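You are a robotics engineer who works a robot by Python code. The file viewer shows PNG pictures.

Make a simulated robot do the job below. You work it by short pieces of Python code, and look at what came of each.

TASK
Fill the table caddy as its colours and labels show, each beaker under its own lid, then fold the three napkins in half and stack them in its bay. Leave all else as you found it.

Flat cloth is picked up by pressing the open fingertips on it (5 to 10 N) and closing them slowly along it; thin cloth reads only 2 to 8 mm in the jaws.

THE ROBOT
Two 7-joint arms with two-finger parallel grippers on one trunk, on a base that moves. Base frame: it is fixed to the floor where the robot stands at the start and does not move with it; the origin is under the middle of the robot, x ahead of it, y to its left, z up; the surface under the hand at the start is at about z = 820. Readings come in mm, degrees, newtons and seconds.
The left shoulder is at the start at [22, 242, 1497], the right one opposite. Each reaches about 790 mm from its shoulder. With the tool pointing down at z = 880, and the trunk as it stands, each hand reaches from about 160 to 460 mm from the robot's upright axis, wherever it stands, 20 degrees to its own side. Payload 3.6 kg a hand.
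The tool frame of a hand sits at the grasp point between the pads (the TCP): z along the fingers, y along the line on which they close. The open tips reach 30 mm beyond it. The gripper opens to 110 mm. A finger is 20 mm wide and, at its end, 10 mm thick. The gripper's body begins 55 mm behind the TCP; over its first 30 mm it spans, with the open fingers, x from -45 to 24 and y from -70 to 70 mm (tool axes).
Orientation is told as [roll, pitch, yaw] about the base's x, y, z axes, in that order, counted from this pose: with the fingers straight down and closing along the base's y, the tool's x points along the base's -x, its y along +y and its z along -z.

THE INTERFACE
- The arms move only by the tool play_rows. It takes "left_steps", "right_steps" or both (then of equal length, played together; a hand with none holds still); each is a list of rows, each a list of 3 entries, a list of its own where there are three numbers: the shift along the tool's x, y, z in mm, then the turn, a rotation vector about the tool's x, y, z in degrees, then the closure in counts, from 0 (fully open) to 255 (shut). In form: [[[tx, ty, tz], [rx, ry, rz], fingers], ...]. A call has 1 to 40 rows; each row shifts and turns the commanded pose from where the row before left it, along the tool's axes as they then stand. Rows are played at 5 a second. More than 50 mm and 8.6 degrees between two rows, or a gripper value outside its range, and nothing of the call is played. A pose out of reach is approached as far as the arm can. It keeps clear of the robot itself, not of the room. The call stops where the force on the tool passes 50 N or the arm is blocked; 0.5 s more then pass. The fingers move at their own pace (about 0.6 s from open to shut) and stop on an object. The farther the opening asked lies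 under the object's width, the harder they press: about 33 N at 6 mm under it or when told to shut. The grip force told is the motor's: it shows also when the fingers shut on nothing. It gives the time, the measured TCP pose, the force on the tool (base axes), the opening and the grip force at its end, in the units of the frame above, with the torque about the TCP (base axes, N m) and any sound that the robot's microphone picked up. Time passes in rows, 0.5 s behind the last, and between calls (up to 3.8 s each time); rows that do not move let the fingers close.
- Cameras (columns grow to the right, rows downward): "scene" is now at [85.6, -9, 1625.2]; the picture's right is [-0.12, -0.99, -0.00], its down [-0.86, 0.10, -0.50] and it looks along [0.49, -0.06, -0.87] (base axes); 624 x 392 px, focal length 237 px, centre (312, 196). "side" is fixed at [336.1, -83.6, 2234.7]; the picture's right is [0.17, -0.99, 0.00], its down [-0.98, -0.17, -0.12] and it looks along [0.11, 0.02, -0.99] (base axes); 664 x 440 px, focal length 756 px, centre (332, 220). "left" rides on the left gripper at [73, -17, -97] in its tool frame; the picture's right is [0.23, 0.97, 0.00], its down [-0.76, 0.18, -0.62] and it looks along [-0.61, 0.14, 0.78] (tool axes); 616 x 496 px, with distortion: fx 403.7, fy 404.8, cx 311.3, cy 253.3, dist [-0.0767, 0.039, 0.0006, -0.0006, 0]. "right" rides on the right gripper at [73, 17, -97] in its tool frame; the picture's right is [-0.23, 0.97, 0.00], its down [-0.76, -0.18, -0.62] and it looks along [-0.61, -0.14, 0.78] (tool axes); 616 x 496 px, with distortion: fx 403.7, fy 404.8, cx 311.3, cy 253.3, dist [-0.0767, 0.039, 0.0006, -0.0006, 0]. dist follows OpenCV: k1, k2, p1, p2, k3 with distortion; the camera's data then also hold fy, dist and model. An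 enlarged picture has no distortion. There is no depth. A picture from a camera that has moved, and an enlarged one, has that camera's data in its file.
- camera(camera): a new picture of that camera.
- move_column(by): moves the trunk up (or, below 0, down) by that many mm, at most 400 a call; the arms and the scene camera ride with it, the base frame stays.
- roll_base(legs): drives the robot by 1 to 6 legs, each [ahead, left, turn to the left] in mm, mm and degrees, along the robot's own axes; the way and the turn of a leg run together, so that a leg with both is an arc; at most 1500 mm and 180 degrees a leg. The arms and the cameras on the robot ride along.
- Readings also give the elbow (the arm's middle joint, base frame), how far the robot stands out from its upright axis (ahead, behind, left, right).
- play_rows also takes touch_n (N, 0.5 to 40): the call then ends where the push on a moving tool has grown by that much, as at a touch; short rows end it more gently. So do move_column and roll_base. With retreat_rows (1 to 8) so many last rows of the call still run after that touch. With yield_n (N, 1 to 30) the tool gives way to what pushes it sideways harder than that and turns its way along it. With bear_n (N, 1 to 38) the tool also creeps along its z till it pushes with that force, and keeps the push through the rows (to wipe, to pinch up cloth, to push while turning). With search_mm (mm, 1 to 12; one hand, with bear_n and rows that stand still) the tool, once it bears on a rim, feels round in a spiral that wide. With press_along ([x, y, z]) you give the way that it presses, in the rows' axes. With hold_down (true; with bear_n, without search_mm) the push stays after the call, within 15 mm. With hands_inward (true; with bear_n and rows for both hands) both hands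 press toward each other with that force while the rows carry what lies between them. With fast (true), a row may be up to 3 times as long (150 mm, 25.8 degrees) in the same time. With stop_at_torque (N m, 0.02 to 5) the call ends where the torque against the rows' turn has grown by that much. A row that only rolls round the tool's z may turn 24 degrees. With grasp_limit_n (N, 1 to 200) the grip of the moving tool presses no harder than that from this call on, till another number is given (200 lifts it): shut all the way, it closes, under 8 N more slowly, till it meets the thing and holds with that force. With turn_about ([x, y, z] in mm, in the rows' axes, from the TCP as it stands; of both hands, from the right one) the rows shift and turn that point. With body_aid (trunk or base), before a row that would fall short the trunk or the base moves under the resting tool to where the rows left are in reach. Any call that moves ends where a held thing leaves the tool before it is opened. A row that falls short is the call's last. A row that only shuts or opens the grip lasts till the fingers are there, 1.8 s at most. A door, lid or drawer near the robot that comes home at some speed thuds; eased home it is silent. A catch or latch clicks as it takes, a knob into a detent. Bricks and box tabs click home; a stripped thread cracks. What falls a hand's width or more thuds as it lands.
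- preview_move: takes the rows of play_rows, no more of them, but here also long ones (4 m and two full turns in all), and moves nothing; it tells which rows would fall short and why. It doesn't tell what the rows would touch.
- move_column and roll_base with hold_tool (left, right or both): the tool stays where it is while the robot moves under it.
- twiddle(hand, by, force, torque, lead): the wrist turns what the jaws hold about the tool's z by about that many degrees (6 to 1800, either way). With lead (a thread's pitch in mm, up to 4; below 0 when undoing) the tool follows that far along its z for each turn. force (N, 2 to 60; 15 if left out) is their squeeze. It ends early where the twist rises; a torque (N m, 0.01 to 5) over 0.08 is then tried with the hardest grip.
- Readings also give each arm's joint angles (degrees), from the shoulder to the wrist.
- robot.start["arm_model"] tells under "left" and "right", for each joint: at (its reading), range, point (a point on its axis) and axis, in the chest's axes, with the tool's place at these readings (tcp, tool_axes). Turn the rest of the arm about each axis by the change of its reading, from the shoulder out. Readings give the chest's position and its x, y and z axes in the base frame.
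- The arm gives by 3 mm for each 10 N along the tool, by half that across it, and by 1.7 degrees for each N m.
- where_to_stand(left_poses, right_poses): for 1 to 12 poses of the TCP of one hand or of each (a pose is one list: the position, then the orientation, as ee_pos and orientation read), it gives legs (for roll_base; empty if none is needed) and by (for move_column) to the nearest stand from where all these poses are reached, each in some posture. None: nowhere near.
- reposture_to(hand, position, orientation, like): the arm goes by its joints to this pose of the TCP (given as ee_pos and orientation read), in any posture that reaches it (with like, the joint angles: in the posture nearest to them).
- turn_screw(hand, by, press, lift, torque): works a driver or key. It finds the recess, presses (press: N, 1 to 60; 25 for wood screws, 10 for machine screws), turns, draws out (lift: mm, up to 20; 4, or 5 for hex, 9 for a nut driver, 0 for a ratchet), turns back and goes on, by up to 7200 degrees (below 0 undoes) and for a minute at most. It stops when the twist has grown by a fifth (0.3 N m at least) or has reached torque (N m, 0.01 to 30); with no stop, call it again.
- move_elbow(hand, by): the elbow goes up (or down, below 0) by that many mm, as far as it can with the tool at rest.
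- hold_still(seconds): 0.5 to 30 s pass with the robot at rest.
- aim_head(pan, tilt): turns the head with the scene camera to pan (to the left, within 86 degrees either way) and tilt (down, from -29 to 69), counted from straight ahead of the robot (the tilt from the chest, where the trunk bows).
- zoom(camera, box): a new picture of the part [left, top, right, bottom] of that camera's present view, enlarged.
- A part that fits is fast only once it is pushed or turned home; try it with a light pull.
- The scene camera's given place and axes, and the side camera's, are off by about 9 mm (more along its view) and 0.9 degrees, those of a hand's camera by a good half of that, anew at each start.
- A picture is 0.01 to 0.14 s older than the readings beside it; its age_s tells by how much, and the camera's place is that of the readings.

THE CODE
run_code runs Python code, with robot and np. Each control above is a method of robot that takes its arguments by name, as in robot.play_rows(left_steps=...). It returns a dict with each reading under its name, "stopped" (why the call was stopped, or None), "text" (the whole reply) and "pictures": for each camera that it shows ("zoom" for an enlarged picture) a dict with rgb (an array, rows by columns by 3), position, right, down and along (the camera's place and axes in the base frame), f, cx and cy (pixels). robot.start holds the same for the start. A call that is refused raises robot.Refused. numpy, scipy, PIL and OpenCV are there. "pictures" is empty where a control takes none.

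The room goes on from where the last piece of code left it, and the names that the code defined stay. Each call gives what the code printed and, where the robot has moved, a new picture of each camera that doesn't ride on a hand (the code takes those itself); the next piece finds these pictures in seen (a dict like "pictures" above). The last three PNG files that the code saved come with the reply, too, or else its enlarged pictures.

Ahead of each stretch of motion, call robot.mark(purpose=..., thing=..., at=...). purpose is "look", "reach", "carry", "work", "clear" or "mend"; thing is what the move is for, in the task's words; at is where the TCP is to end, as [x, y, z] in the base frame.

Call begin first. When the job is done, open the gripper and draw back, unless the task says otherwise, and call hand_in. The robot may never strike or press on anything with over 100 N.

Request:
begin()

```text
The code runs in /workdir/runs/start0.
time: 0.0
left_ee_pos: [344.2, 57.3, 1012.0]
left_orientation: [0.3, 0.1, 0.2]
left_force: [0.0, 0.0, 0.0]
left_torque: [0.0, 0.0, 0.0]
left_finger_gap: 110.0
left_grip_force: 0.0
left_joint angles: [10.3, -2.7, -32.3, 87.4, 44.0, -120.5, 74.1]
left_elbow: [100.1, 211.0, 1195.1]
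right_ee_pos: [340.1, -224.9, 971.0]
right_orientation: [-0.2, 0.3, 0.3]
right_force: [0.0, 0.0, 0.0]
right_torque: [0.0, 0.0, 0.0]
right_finger_gap: 110.0
right_grip_force: 0.0
right_joint angles: [38.8, 40.9, -82.6, 90.8, 70.8, -77.3, 78.1]
right_elbow: [183.9, -423.9, 1300.1]
trunk travel left (down, up): [-610.0, 153.0]
robot x, y, heading: [-0.4, 0.6, -0.0]
stands out: [400.0, 270.0, 300.0, 500.0]
chest position: [2.4, -0.3, 1496.9]
chest axes: [[1.0, 0.0, -0.0062], [0.0, 1.0, 0.0001], [0.0062, -0.0001, 1.0]]
head pan, tilt: [-6.9, 60.1]
at 0 s; pictures: scene, side
```

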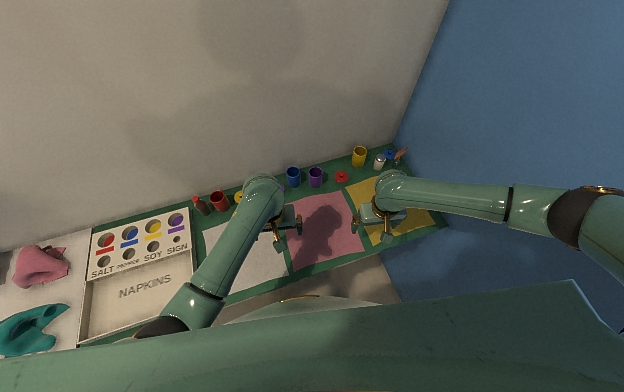

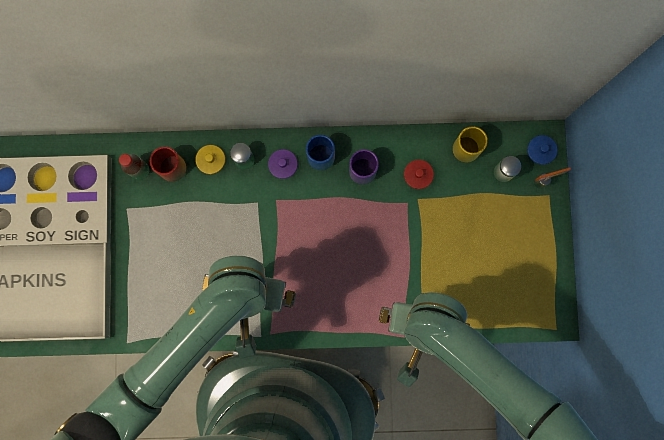

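```python
import numpy as np, cv2, json
from PIL import Image
print(robot.start.keys())
for k,v in robot.start.items():
    if k not in ('pictures',):
        print(k, v if k!='text' else '')
for c,p in robot.start['pictures'].items():
    print(c, {k:(v if k!='rgb' else v.shape) for k,v in p.items()})
def save(p,name):
    Image.fromarray(p['rgb']).save(name)
z1=robot.zoom(camera='side',box=[0,120,220,270]); save(z1['pictures']['zoom'],'z1.png')
z2=robot.zoom(camera='side',box=[190,110,410,240]); save(z2['pictures']['zoom'],'z2.png')
z3=robot.zoom(camera='side',box=[390,100,600,230]); save(z3['pictures']['zoom'],'z3.png')
print({k:(v if k!='rgb' else v.shape) for k,v in z1['pictures']['zoom'].items()})
```

```text
dict_keys(['stopped', 'text', 'time', 'left_ee_pos', 'left_orientation', 'left_force', 'left_torque', 'left_finger_gap', 'left_grip_force', 'left_joint angles', 'left_elbow', 'right_ee_pos', 'right_orientation', 'right_force', 'right_torque', 'right_finger_gap', 'right_grip_force', 'right_joint angles', 'right_elbow', 'trunk travel left (down, up)', 'robot x, y, heading', 'stands out', 'chest position', 'chest axes', 'head pan, tilt', 'pictures', 'arm_model'])
stopped None
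text 
time 0.0
left_ee_pos [344.2, 57.3, 1012.0]
left_orientation [0.3, 0.1, 0.2]
left_force [0.0, 0.0, 0.0]
left_torque [0.0, 0.0, 0.0]
left_finger_gap 110.0
left_grip_force 0.0
left_joint angles [10.3, -2.7, -32.3, 87.4, 44.0, -120.5, 74.1]
left_elbow [100.1, 211.0, 1195.1]
right_ee_pos [340.1, -224.9, 971.0]
right_orientation [-0.2, 0.3, 0.3]
right_force [0.0, 0.0, 0.0]
right_torque [0.0, 0.0, 0.0]
right_finger_gap 110.0
right_grip_force 0.0
right_joint angles [38.8, 40.9, -82.6, 90.8, 70.8, -77.3, 78.1]
right_elbow [183.9, -423.9, 1300.1]
trunk travel left (down, up) [-610.0, 153.0]
robot x, y, heading [-0.4, 0.6, -0.0]
stands out [400.0, 270.0, 300.0, 500.0]
chest position [2.4, -0.3, 1496.9]
chest axes [[1.0, 0.0, -0.0062], [0.0, 1.0, 0.0001], [0.0062, -0.0001, 1.0]]
head pan, tilt [-6.9, 60.1]
arm_model {'left': {'at': [10.25, -2.69, -32.34, 87.41, 44.05, -120.47, 74.08], 'range': [[-66.0, 170.0], [-23.0, 147.0], [-147.0, 147.0], [2.0, 144.0], [-164.0, 164.0], [-164.0, 164.0], [-172.0, 172.0]], 'point': [[19.6, 173.9, 0.2], [19.6, 241.9, 0.2], [36.2, 237.5, -91.8], [99.2, 211.6, -301.3], [180.2, 161.6, -318.1], [343.5, 56.6, -292.5], [343.8, 56.9, -347.5]], 'axis': [[0.0, -1.0, 0.0001], [0.984, 0.0, 0.1783], [-0.1781, 0.0471, 0.9829], [-0.5335, -0.8439, -0.0563], [-0.8341, 0.536, -0.1307], [-0.8338, -0.2434, 0.4955], [-0.0041, -0.0052, 1.0]], 'slides': [False, False, False, False, False, False, False], 'tcp': [344.3, 57.6, -482.5], 'tool_axes': [[-1.0, -0.004, -0.0041], [-0.0041, 1.0, 0.0052], [0.0041, 0.0052, -1.0]]}, 'right': {'at': [38.78, 40.87, -82.56, 90.76, 70.78, -77.32, 78.1], 'range': [[-66.0, 170.0], [-23.0, 147.0], [-147.0, 147.0], [2.0, 144.0], [-164.0, 164.0], [-164.0, 164.0], [-172.0, 172.0]], 'point': [[19.6, -173.5, 0.3], [19.6, -241.5, 0.3], [63.9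, -302.8, -54.9], [182.2, -423.9, -196.0], [242.4, -372.8, -251.7], [340.5, -224.3, -333.4], [340.5, -224.4, -388.4]], 'axis': [[0.0, -1.0, 0.0001], [-0.7794, -0.0001, -0.6265], [0.4737, -0.6545, -0.5893], [0.7198, -0.0978, 0.6873], [0.5012, 0.7583, -0.4169], [0.8487, -0.1756, -0.4989], [0.0008, -0.0033, -1.0]], 'slides': [False, False, False, False, False, False, False], 'tcp': [340.6, -224.9, -523.4], 'tool_axes': [[-1.0, -0.0054, -0.0007], [-0.0054, 1.0, -0.0033], [0.0008, -0.0033, -1.0]]}}
scene {'position': array([  85.6,   -9. , 1625.2]), 'right': array([-1.209e-01, -9.927e-01, -1.000e-04]), 'down': array([-0.8607,  0.1048, -0.4982]), 'along': array([ 0.4945, -0.0601, -0.8671]), 'f': 237.3, 'cx': 312.0, 'cy': 196.0, 'age_s': 0.127, 'rgb': (392, 624, 3)}
right {'position': array([ 267.7, -208.7, 1069.3]), 'right': array([ 0.2217,  0.9751, -0.0043]), 'down': array([ 0.7661, -0.1714,  0.6194]), 'along': array([ 0.6032, -0.1406, -0.7851]), 'f': 403.7, 'cx': 311.3, 'cy': 253.3, 'fy': 404.8, 'dist': array([-0.0767,  0.039 ,  0.0006, -0.0006,  0.    ]), 'model': 'radial', 'age_s': 0.119, 'rgb': (496, 616, 3)}
left {'position': array([ 272.2,   39.9, 1109.9]), 'right': array([-0.2314,  0.9728,  0.0058]), 'down': array([0.7623, 0.1776, 0.6223]), 'along': array([ 0.6044,  0.1485, -0.7828]), 'f': 403.7, 'cx': 311.3, 'cy': 253.3, 'fy': 404.8, 'dist': array([-0.0767,  0.039 ,  0.0006, -0.0006,  0.    ]), 'model': 'radial', 'age_s': 0.124, 'rgb': (496, 616, 3)}
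side {'position': array([ 336.1,  -83.6, 2234.7]), 'right': array([ 0.1689, -0.9856,  0.    ]), 'down': array([-0.979 , -0.1678, -0.1158]), 'along': array([ 0.1141,  0.0196, -0.9933]), 'f': 755.7, 'cx': 332.0, 'cy': 220.0, 'age_s': 0.118, 'rgb': (440, 664, 3)}
{'position': array([ 336.1,  -83.6, 2234.7]), 'right': array([ 0.1689, -0.9856,  0.    ]), 'down': array([-0.979 , -0.1678, -0.1158]), 'along': array([ 0.1141,  0.0196, -0.9933]), 'f': 2216.8, 'cx': 973.9, 'cy': 293.3, 'age_s': 0.118, 'rgb': (440, 664, 3)}
at 0 s; pictures: z1.png, z2.png, z3.png
```

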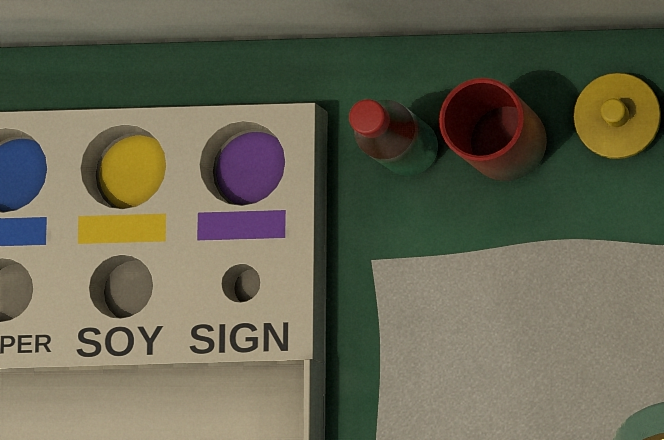

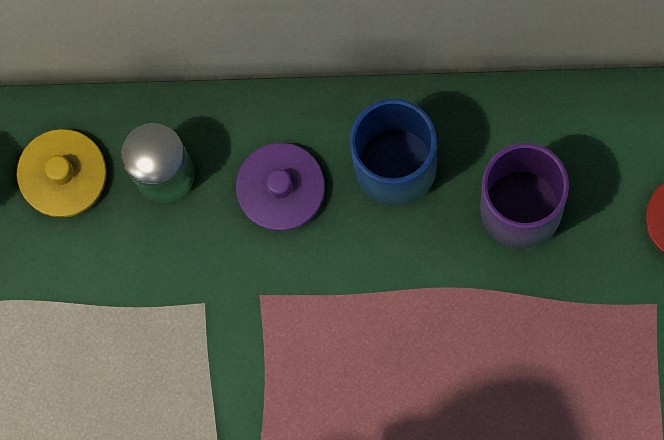

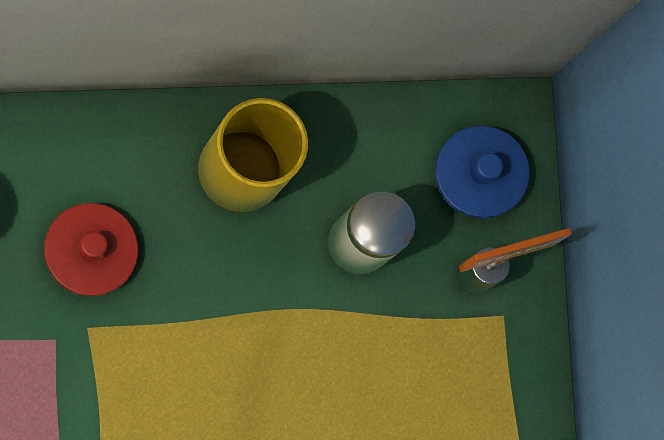

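```python
z1=robot.zoom(camera='scene',box=[60,190,240,350]); save(z1['pictures']['zoom'],'z1.png')
z2=robot.zoom(camera='scene',box=[180,150,310,240]); save(z2['pictures']['zoom'],'z2.png')
z3=robot.zoom(camera='scene',box=[320,130,430,200]); save(z3['pictures']['zoom'],'z3.png')
```

```text
at 0 s; pictures: z1.png, z2.png, z3.png
```

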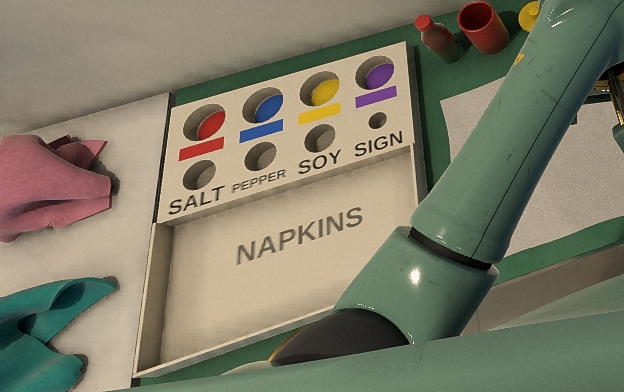

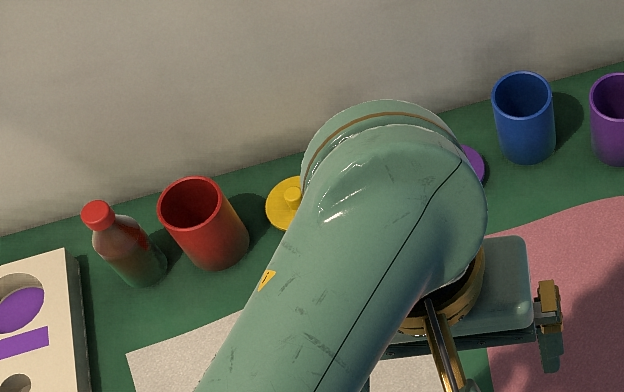

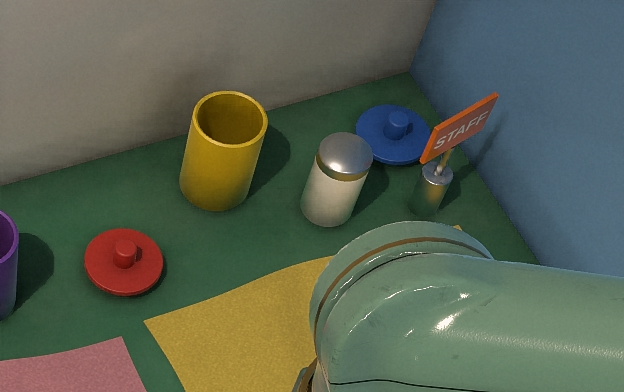

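```python
pl=robot.camera(camera='left')['pictures']['left']; save(pl,'l.png')
pr=robot.camera(camera='right')['pictures']['right']; save(pr,'r.png')
```

```text
at 0 s; pictures: l.png, r.png
```

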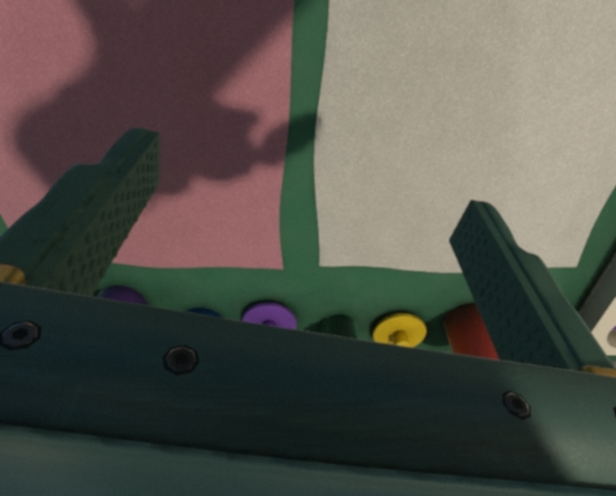

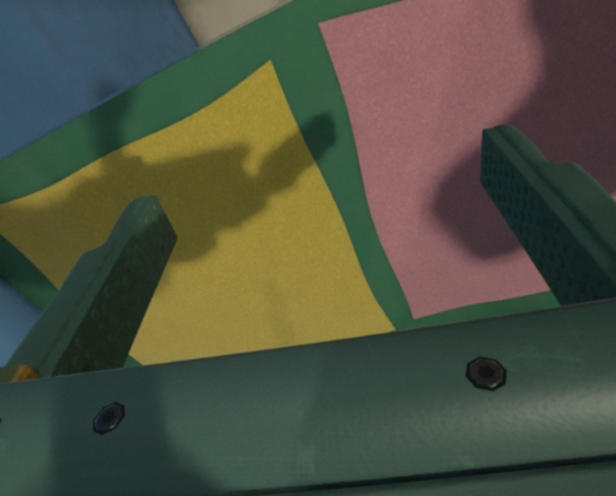

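```python
from scipy.spatial.transform import Rotation as Rot
np.set_printoptions(precision=1,suppress=True,linewidth=150)
def ray(p,u,v):
    if p.get('dist') is not None and np.any(np.array(p['dist'])!=0):
        K=np.array([[p['f'],0,p['cx']],[0,p.get('fy',p['f']),p['cy']],[0,0,1]])
        xy=cv2.undistortPoints(np.array([[[u,v]]],float),K,np.array(p['dist'],float))[0,0]
    else:
        xy=((u-p['cx'])/p['f'],(v-p['cy'])/p.get('fy',p['f']))
    d=np.array(p['right'])*xy[0]+np.array(p['down'])*xy[1]+np.array(p['along'])
    return np.array(p['position'],float),d/np.linalg.norm(d)
def onz(p,u,v,z):
    o,d=ray(p,u,v); return o+d*(z-o[2])/d[2]
def proj(p,X):
    X=np.atleast_2d(np.array(X,float))-np.array(p['position'])
    c=np.stack([X@np.array(p['right']),X@np.array(p['down']),X@np.array(p['along'])],1)
    x=c[:,0]/c[:,2]; y=c[:,1]/c[:,2]
    if p.get('dist') is not None:
        k1,k2,p1,p2,k3=p['dist']; r2=x*x+y*y; s=1+k1*r2+k2*r2*r2+k3*r2**3
        x,y=x*s+2*p1*x*y+p2*(r2+2*x*x), y*s+p1*(r2+2*y*y)+2*p2*x*y
    return np.squeeze(np.stack([p['cx']+p['f']*x,p['cy']+p.get('fy',p['f'])*y],1))
def tri(*obs):
    A=np.zeros((3,3));b=np.zeros(3);rs=[]
    for p,u,v in obs:
        o,d=ray(p,u,v); M=np.eye(3)-np.outer(d,d); A+=M;b+=M@o; rs.append((o,M))
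    X=np.linalg.solve(A,b)
    return X,[round(float(np.linalg.norm(M@(X-o))),1) for o,M in rs]
def zm(cam,box,name=None):
    p=robot.zoom(camera=cam,box=list(box))['pictures']['zoom']
    if name: save(p,name)
    return p
S=robot.start['pictures']['side']; C=robot.start['pictures']['scene']
for n,(u,v) in dict(wall_l=(0,135),wall_r=(566,120),front_l=(0,356),front_r=(579,341),caddy_br=(108,155),caddy_fr=(105,339),
  W1=(127,208),W2=(258,203),W3=(261,337),W4=(127,343),P1=(276,200),P2=(408,203),P4=(271,333),Y1=(418,197),Y2=(549,195),Y3=(556,330)).items():
    print(n,onz(S,u,v,820))
sa=zm('side',[0,120,220,270]); sb=zm('side',[190,110,410,240]); sc=zm('side',[390,100,600,230])
ca=zm('scene',[60,190,240,350]); cb=zm('scene',[180,150,310,240]); cc=zm('scene',[320,130,430,200])
print('W1',tri((sa,372,260),(cb,126,353)))
print('Y1',tri((sc,88,328),(cc,144,321)))
print('P2',tri((sc,56,340),(cc,123,337)))
print('corner',tri((sc,552,77),(cc,410,72)))
print('soy top',tri((sa,367,116),(cb,97,212)))
print('red rim',tri((sa,482,119),(cb,189,204)))
print('blue rim',tri((sb,394,139),(cb,522,95)))
print('yel rim',tri((sc,262,143),(cc,229,118)))
print('red knob',tri((sc,94,244),(cc,125,247)))
print('blue knob',tri((sc,489,166),(cc,397,118)))
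print('salt top',tri((sc,383,223),(cc,345,153)))
print('caddy br',tri((sa,315,103),(ca,405,41)))
print('caddy br',tri((sa,315,103),(cb,65,248)))
print('purple hole',tri((sa,243,163),(ca,375,73)))
print('yellow hole',tri((sa,123,166),(ca,320,89)))
print('soy hole',tri((sa,121,286),(ca,320,138)))
print('sign hole',tri((sa,241,283),(ca,377,120)))
print('sign L',tri((sc,462,267),(cc,431,128)))
print('sign R',tri((sc,570,232),(cc,497,94)))
print('sign base',tri((sc,491,266),(cc,437,174)))
```

```text
wall_l [552.6 596.8 820. ]
wall_r [ 764.2 -464.6  820. ]
front_l [146.  505.6 820. ]
front_r [ 353.6 -544.2  820. ]
caddy_br [549.4 385.7 820. ]
caddy_fr [209.1 320.9 820. ]
W1 [455.7 329.7 820. ]
W2 [506.9  87.6 820. ]
W3 [261.5  37.  820. ]
W4 [208.8 279.3 820. ]
P1 [518.2  55.1 820. ]
P2 [ 554.7 -191.8  820. ]
P4 [271.8  20.1 820. ]
Y1 [ 569.2 -208.6  820. ]
Y2 [ 614.9 -452.3  820. ]
Y3 [ 366.4 -499.5  820. ]
W1 (array([451.9, 339. , 816.1]), [8.3, 8.3])
Y1 (array([ 566.3, -204.5,  821.4]), [4.5, 4.5])
P2 (array([ 556. , -187.3,  819.9]), [4.2, 4.2])
corner (array([ 762.6, -454.6,  831.6]), [4.5, 4.5])
soy top (array([529.4, 330.2, 916.2]), [8.2, 8.2])
red rim (array([543.9, 268.7, 890. ]), [8.7, 8.7])
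blue rim (array([616.3,  -8.3, 892. ]), [6.3, 6.3])
yel rim (array([ 675. , -277.2,  903.3]), [5.5, 5.5])
red knob (array([ 611.7, -196.9,  849.9]), [5.3, 5.3])
blue knob (array([ 695.4, -417.2,  859.6]), [5.4, 5.4])
salt top (array([ 643.8, -354.7,  891.2]), [4.8, 4.8])
caddy br (array([541.5, 386.7, 847.4]), [9.4, 9.4])
caddy br (array([542.1, 387.3, 844.5]), [9.0, 9.0])
purple hole (array([495.7, 425.2, 843.4]), [9.4, 9.4])
yellow hole (array([480.2, 500. , 843.2]), [9.6, 9.6])
soy hole (array([404.4, 483.5, 845.8]), [9.4, 9.4])
sign hole (array([419.7, 408.5, 848.2]), [9.1, 9.1])
sign L (array([ 614.1, -389.5,  947.9]), [4.4, 4.4])
sign R (array([ 645.7, -448.2,  937.5]), [4.2, 4.2])
sign base (array([ 634.6, -425.2,  868.4]), [4.3, 4.3])
at 0 s; pictures: 013_zoom.png, 014_zoom.png, 015_zoom.png
```

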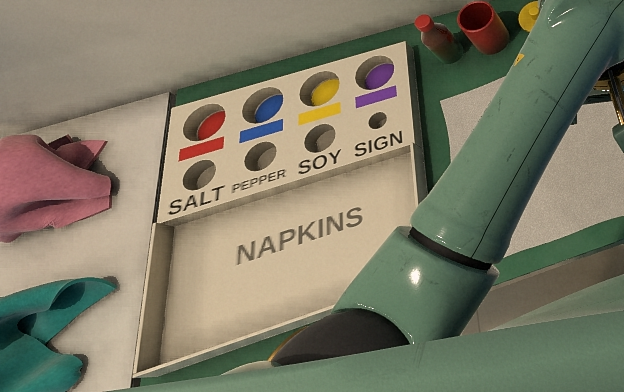

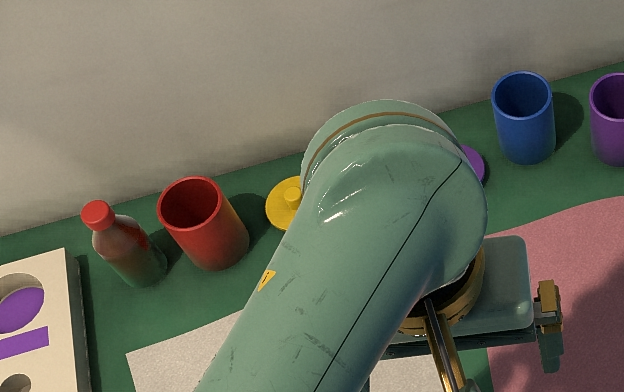

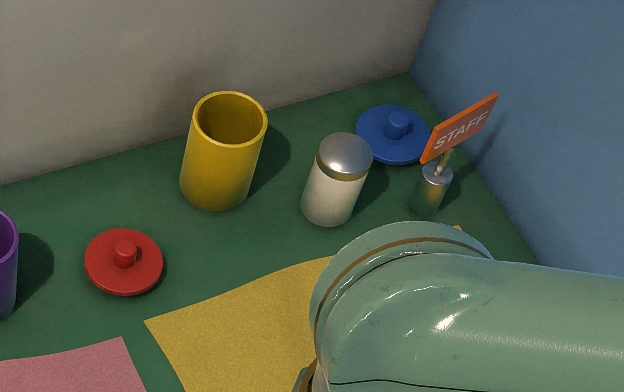

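```python
p1=zm('scene',[180,220,460,350],'z1.png')
p2=zm('side',[170,240,500,440],'z2.png')
p3=zm('side',[185,125,305,195],'z3.png')
```

```text
at 0 s; pictures: z1.png, z2.png, z3.png
```

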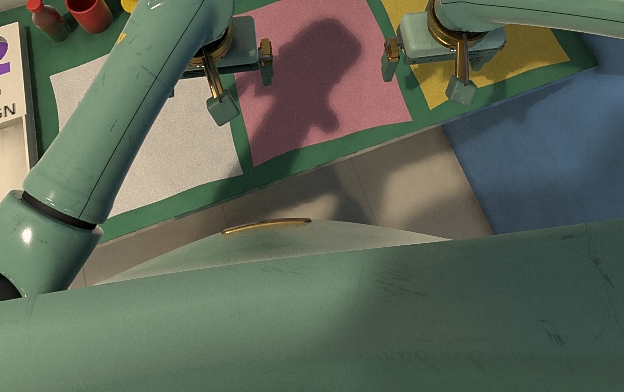

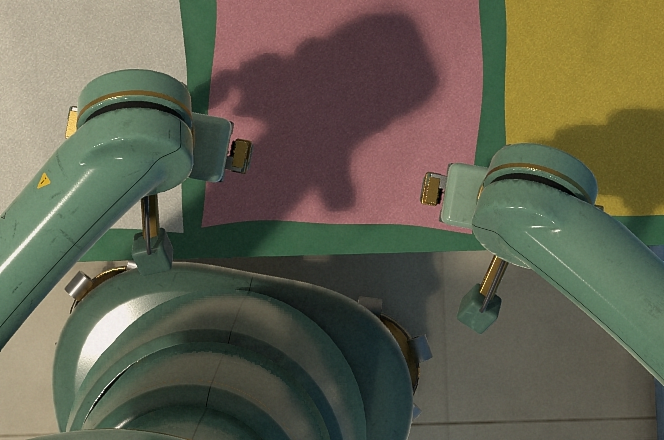

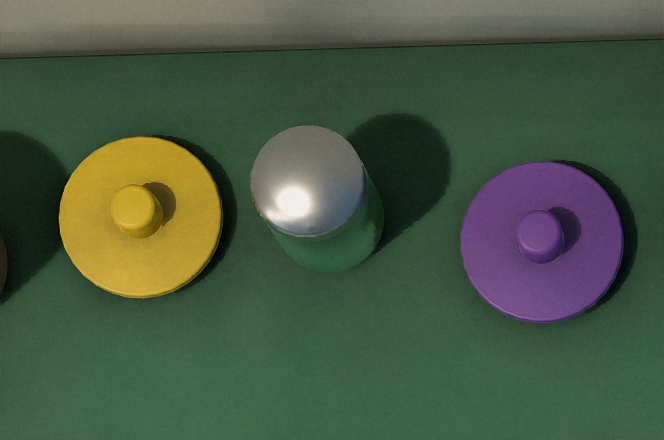

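```python
def R_of(rpy):
    return Rot.from_euler('xyz',rpy,degrees=True).as_matrix()@np.diag([-1.,1,-1])
def rpy_of(R):
    return Rot.from_matrix(R@np.diag([-1.,1,-1])).as_euler('xyz',degrees=True)
st=robot.start
def pose(r,h): return np.array(r[h+'_ee_pos'],float),R_of(r[h+'_orientation'])
from PIL import ImageDraw
ims=[]
ftz={}
for h,boxes in (('left',[[60,100,200,213],[420,170,560,283]]),('right',[[70,170,210,283],[450,100,590,213]])):
    P,R=pose(st,h)
    for i,b in enumerate(boxes):
        z=zm(h,b); ftz[h,i]=z
        im=Image.fromarray(z['rgb']); d=ImageDraw.Draw(im)
        for sy in (-1,1):
            for X in ([10,55*sy,30],[-10,55*sy,30],[10,65*sy,30],[-10,65*sy,30],[10,55*sy,0],[-10,55*sy,0]):
                u,v=proj(z,P+R@np.array(X,float)); d.ellipse([u-3,v-3,u+3,v+3],outline='red'); d.text((u+4,v),str(X),fill='white')
        ims.append(np.array(im))
    print(h,{k:(v if k!='rgb' else v.shape) for k,v in z.items()})
Image.fromarray(np.hstack(ims[:2])).save('z1.png'); Image.fromarray(np.hstack(ims[2:])).save('z2.png')
```

```text
left {'position': array([ 272.2,   39.9, 1109.9]), 'right': array([-0.2,  1. ,  0. ]), 'down': array([0.8, 0.2, 0.6]), 'along': array([ 0.6,  0.1, -0.8]), 'f': 1697.9, 'cx': -460.3, 'cy': 366.2, 'age_s': 0.124, 'rgb': (500, 616, 3)}
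right {'position': array([ 267.7, -208.7, 1069.3]), 'right': array([ 0.2,  1. , -0. ]), 'down': array([ 0.8, -0.2,  0.6]), 'along': array([ 0.6, -0.1, -0.8]), 'f': 1669.9, 'cx': -579.8, 'cy': 662.2, 'age_s': 0.119, 'rgb': (500, 616, 3)}
at 0 s; pictures: z1.png, z2.png
```

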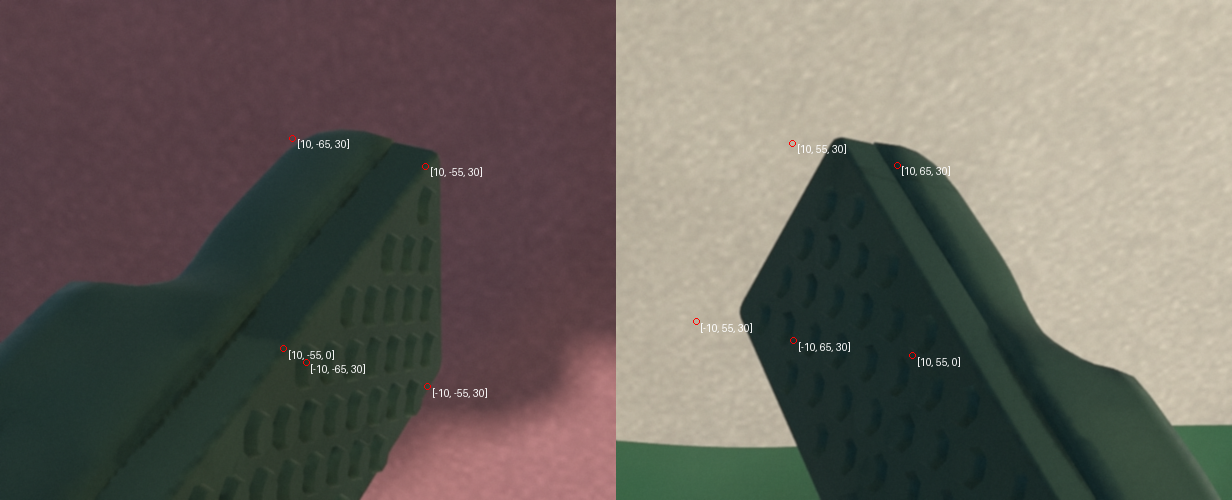

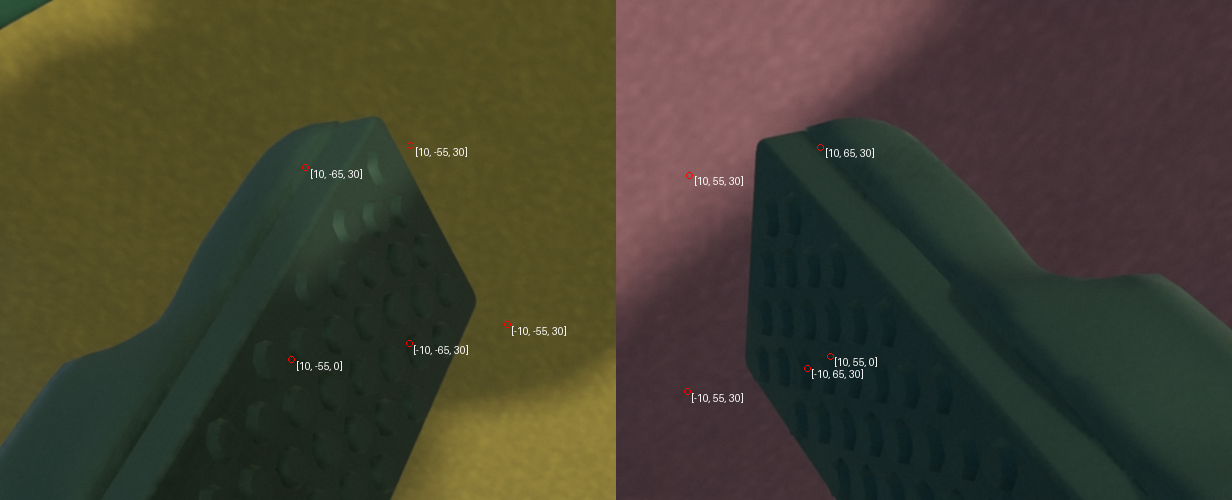

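```python
import time
SIZE={'side':(664,440),'scene':(624,392),'left':(616,496),'right':(616,496)}
def mosaic(cam,box,scale):
    """virtual undistorted picture of box at the given enlargement"""
    base=robot.camera(camera=cam)['pictures'][cam]
    W,H=SIZE[cam]; tw,th=W/scale,H/scale
    l,t,r,b=box
    f=base['f']*scale; cx=(base['cx']-l)*scale; cy=(base['cy']-t)*scale
    out=np.zeros((int((b-t)*scale),int((r-l)*scale),3),np.uint8)
    hand=cam in('left','right'); ov=0.8 if hand else 0.95
    nx=max(1,int(np.ceil((r-l-tw)/(tw*ov)))+1); ny=max(1,int(np.ceil((b-t-th)/(th*ov)))+1)
    for y0 in np.linspace(t,max(t,b-th),ny):
        for x0 in np.linspace(l,max(l,r-tw),nx):
            x0_=min(max(x0,0),W-tw); y0_=min(max(y0,0),H-th)
            z=robot.zoom(camera=cam,box=[float(x0_),float(y0_),float(x0_+tw),float(y0_+th)])['pictures']['zoom']
            s=f/z['f']
            M=np.array([[s,0,cx-s*z['cx']],[0,s,cy-s*z['cy']]])
            w=cv2.warpAffine(z['rgb'],M,(out.shape[1],out.shape[0]),flags=cv2.INTER_LINEAR,borderMode=cv2.BORDER_REPLICATE)
            m=cv2.warpAffine(np.ones(z['rgb'].shape[:2],np.uint8),M,(out.shape[1],out.shape[0]),flags=cv2.INTER_NEAREST)
            out[m>0]=w[m>0]
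    return dict(rgb=out,position=np.array(z['position']),right=np.array(z['right']),down=np.array(z['down']),along=np.array(z['along']),f=f,cx=cx,cy=cy,cam=cam)
t0=time.time()
MS=mosaic('side',[0,110,600,365],5); print(time.time()-t0)
MC=mosaic('scene',[60,130,460,360],5); print(time.time()-t0)
ML=mosaic('left',[0,0,616,400],2.5); MR=mosaic('right',[0,0,616,400],2.5); print(time.time()-t0)
save(MS,'z1.png'); save(ML,'z2.png'); save(MR,'z3.png')
print(MS['rgb'].shape,MC['rgb'].shape,ML['rgb'].shape)
```

```text
5.5110228061676025
10.527743101119995
18.784183979034424
(1275, 3000, 3) (1150, 2000, 3) (1000, 1540, 3)
at 0 s; pictures: z2.png, z3.png
```

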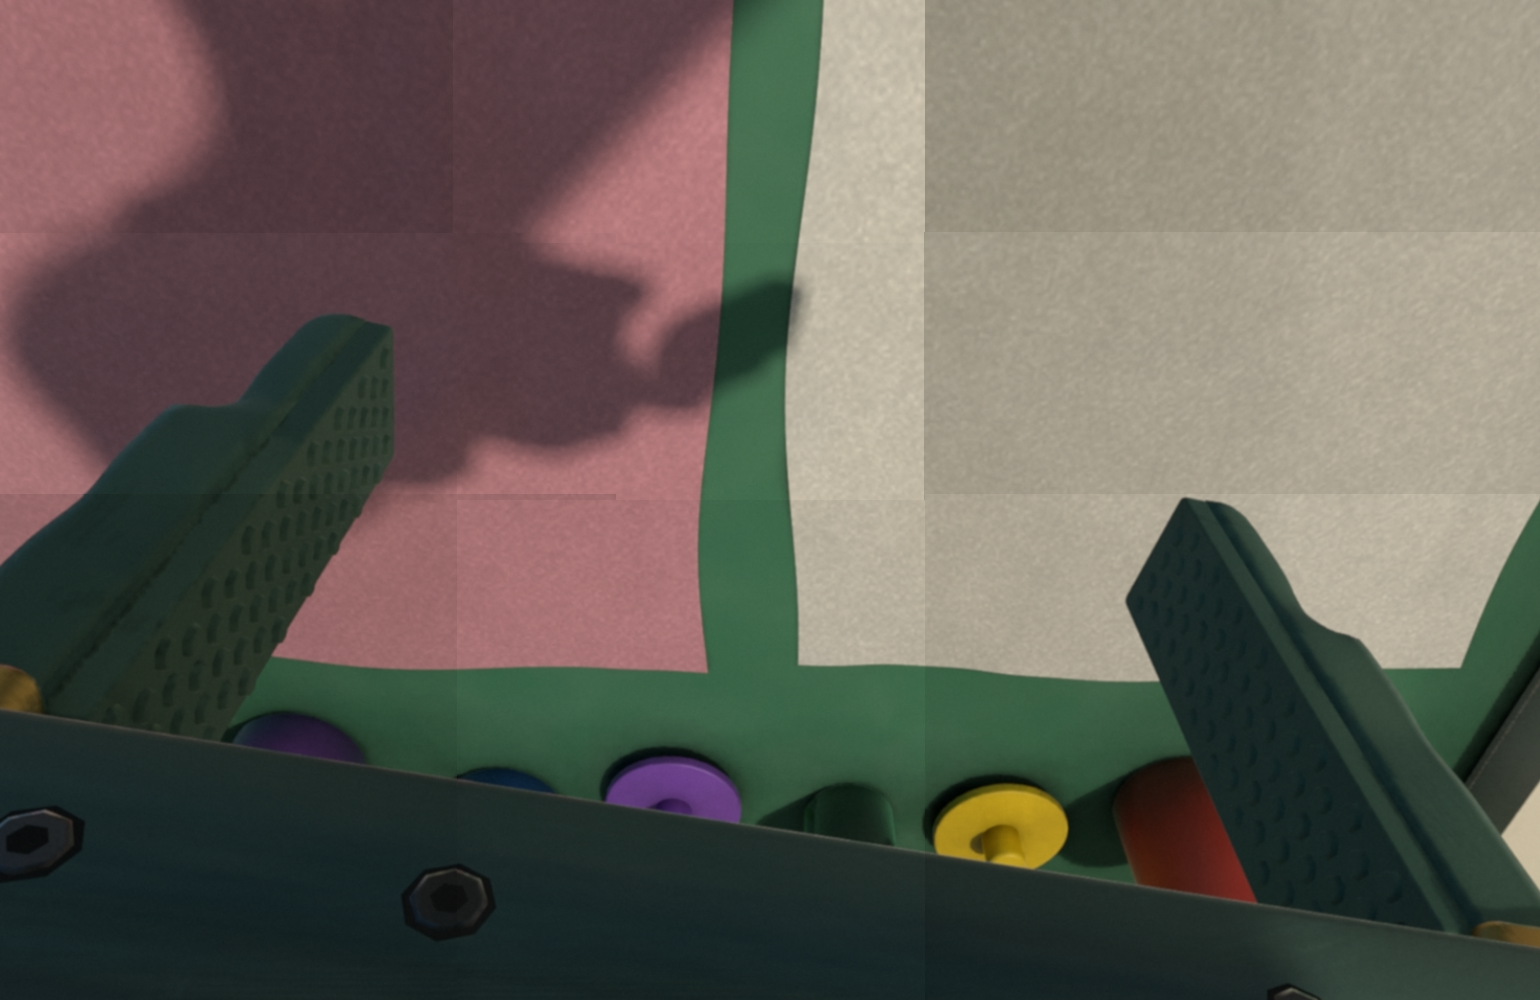

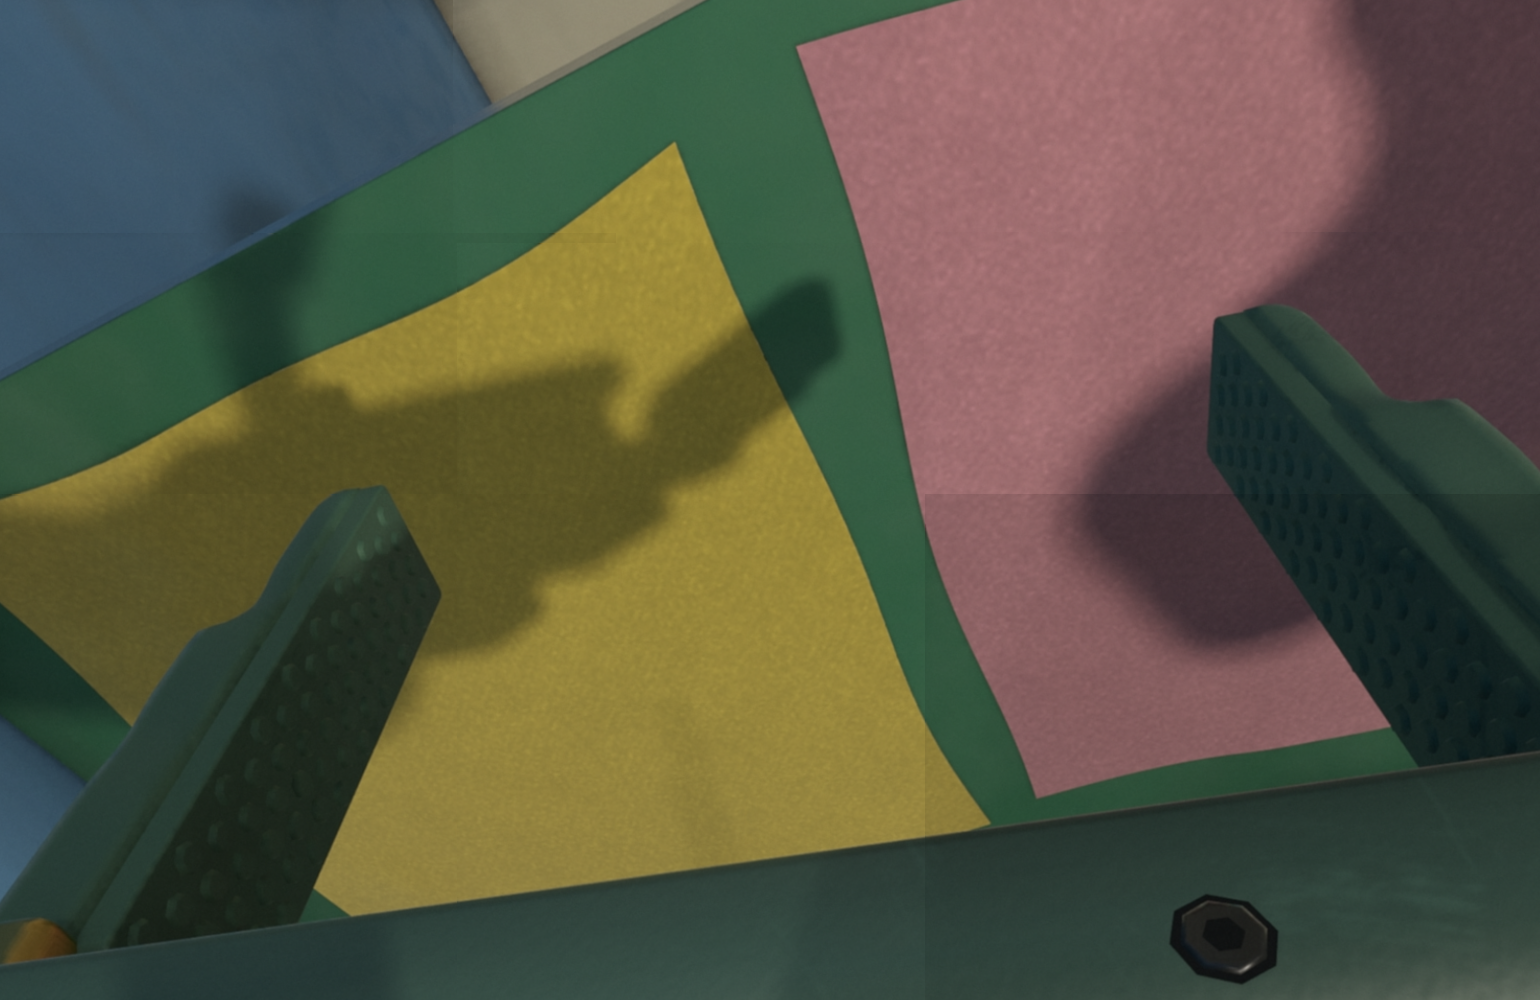

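```python
def crop(p,box):
    l,t,r,b=[int(x) for x in box]; q=dict(p); q['rgb']=p['rgb'][t:b,l:r]; q['cx']=p['cx']-l; q['cy']=p['cy']-t; return q
MS1=crop(MS,[0,0,1500,1275]); MS2=crop(MS,[1500,0,3000,1275]); MC1=crop(MC,[0,0,2000,1150])
save(MS1,'a1.png'); save(MS2,'a2.png'); save(MC1,'a3.png')
```

```text
at 0 s; pictures: a1.png, a2.png, a3.png
```

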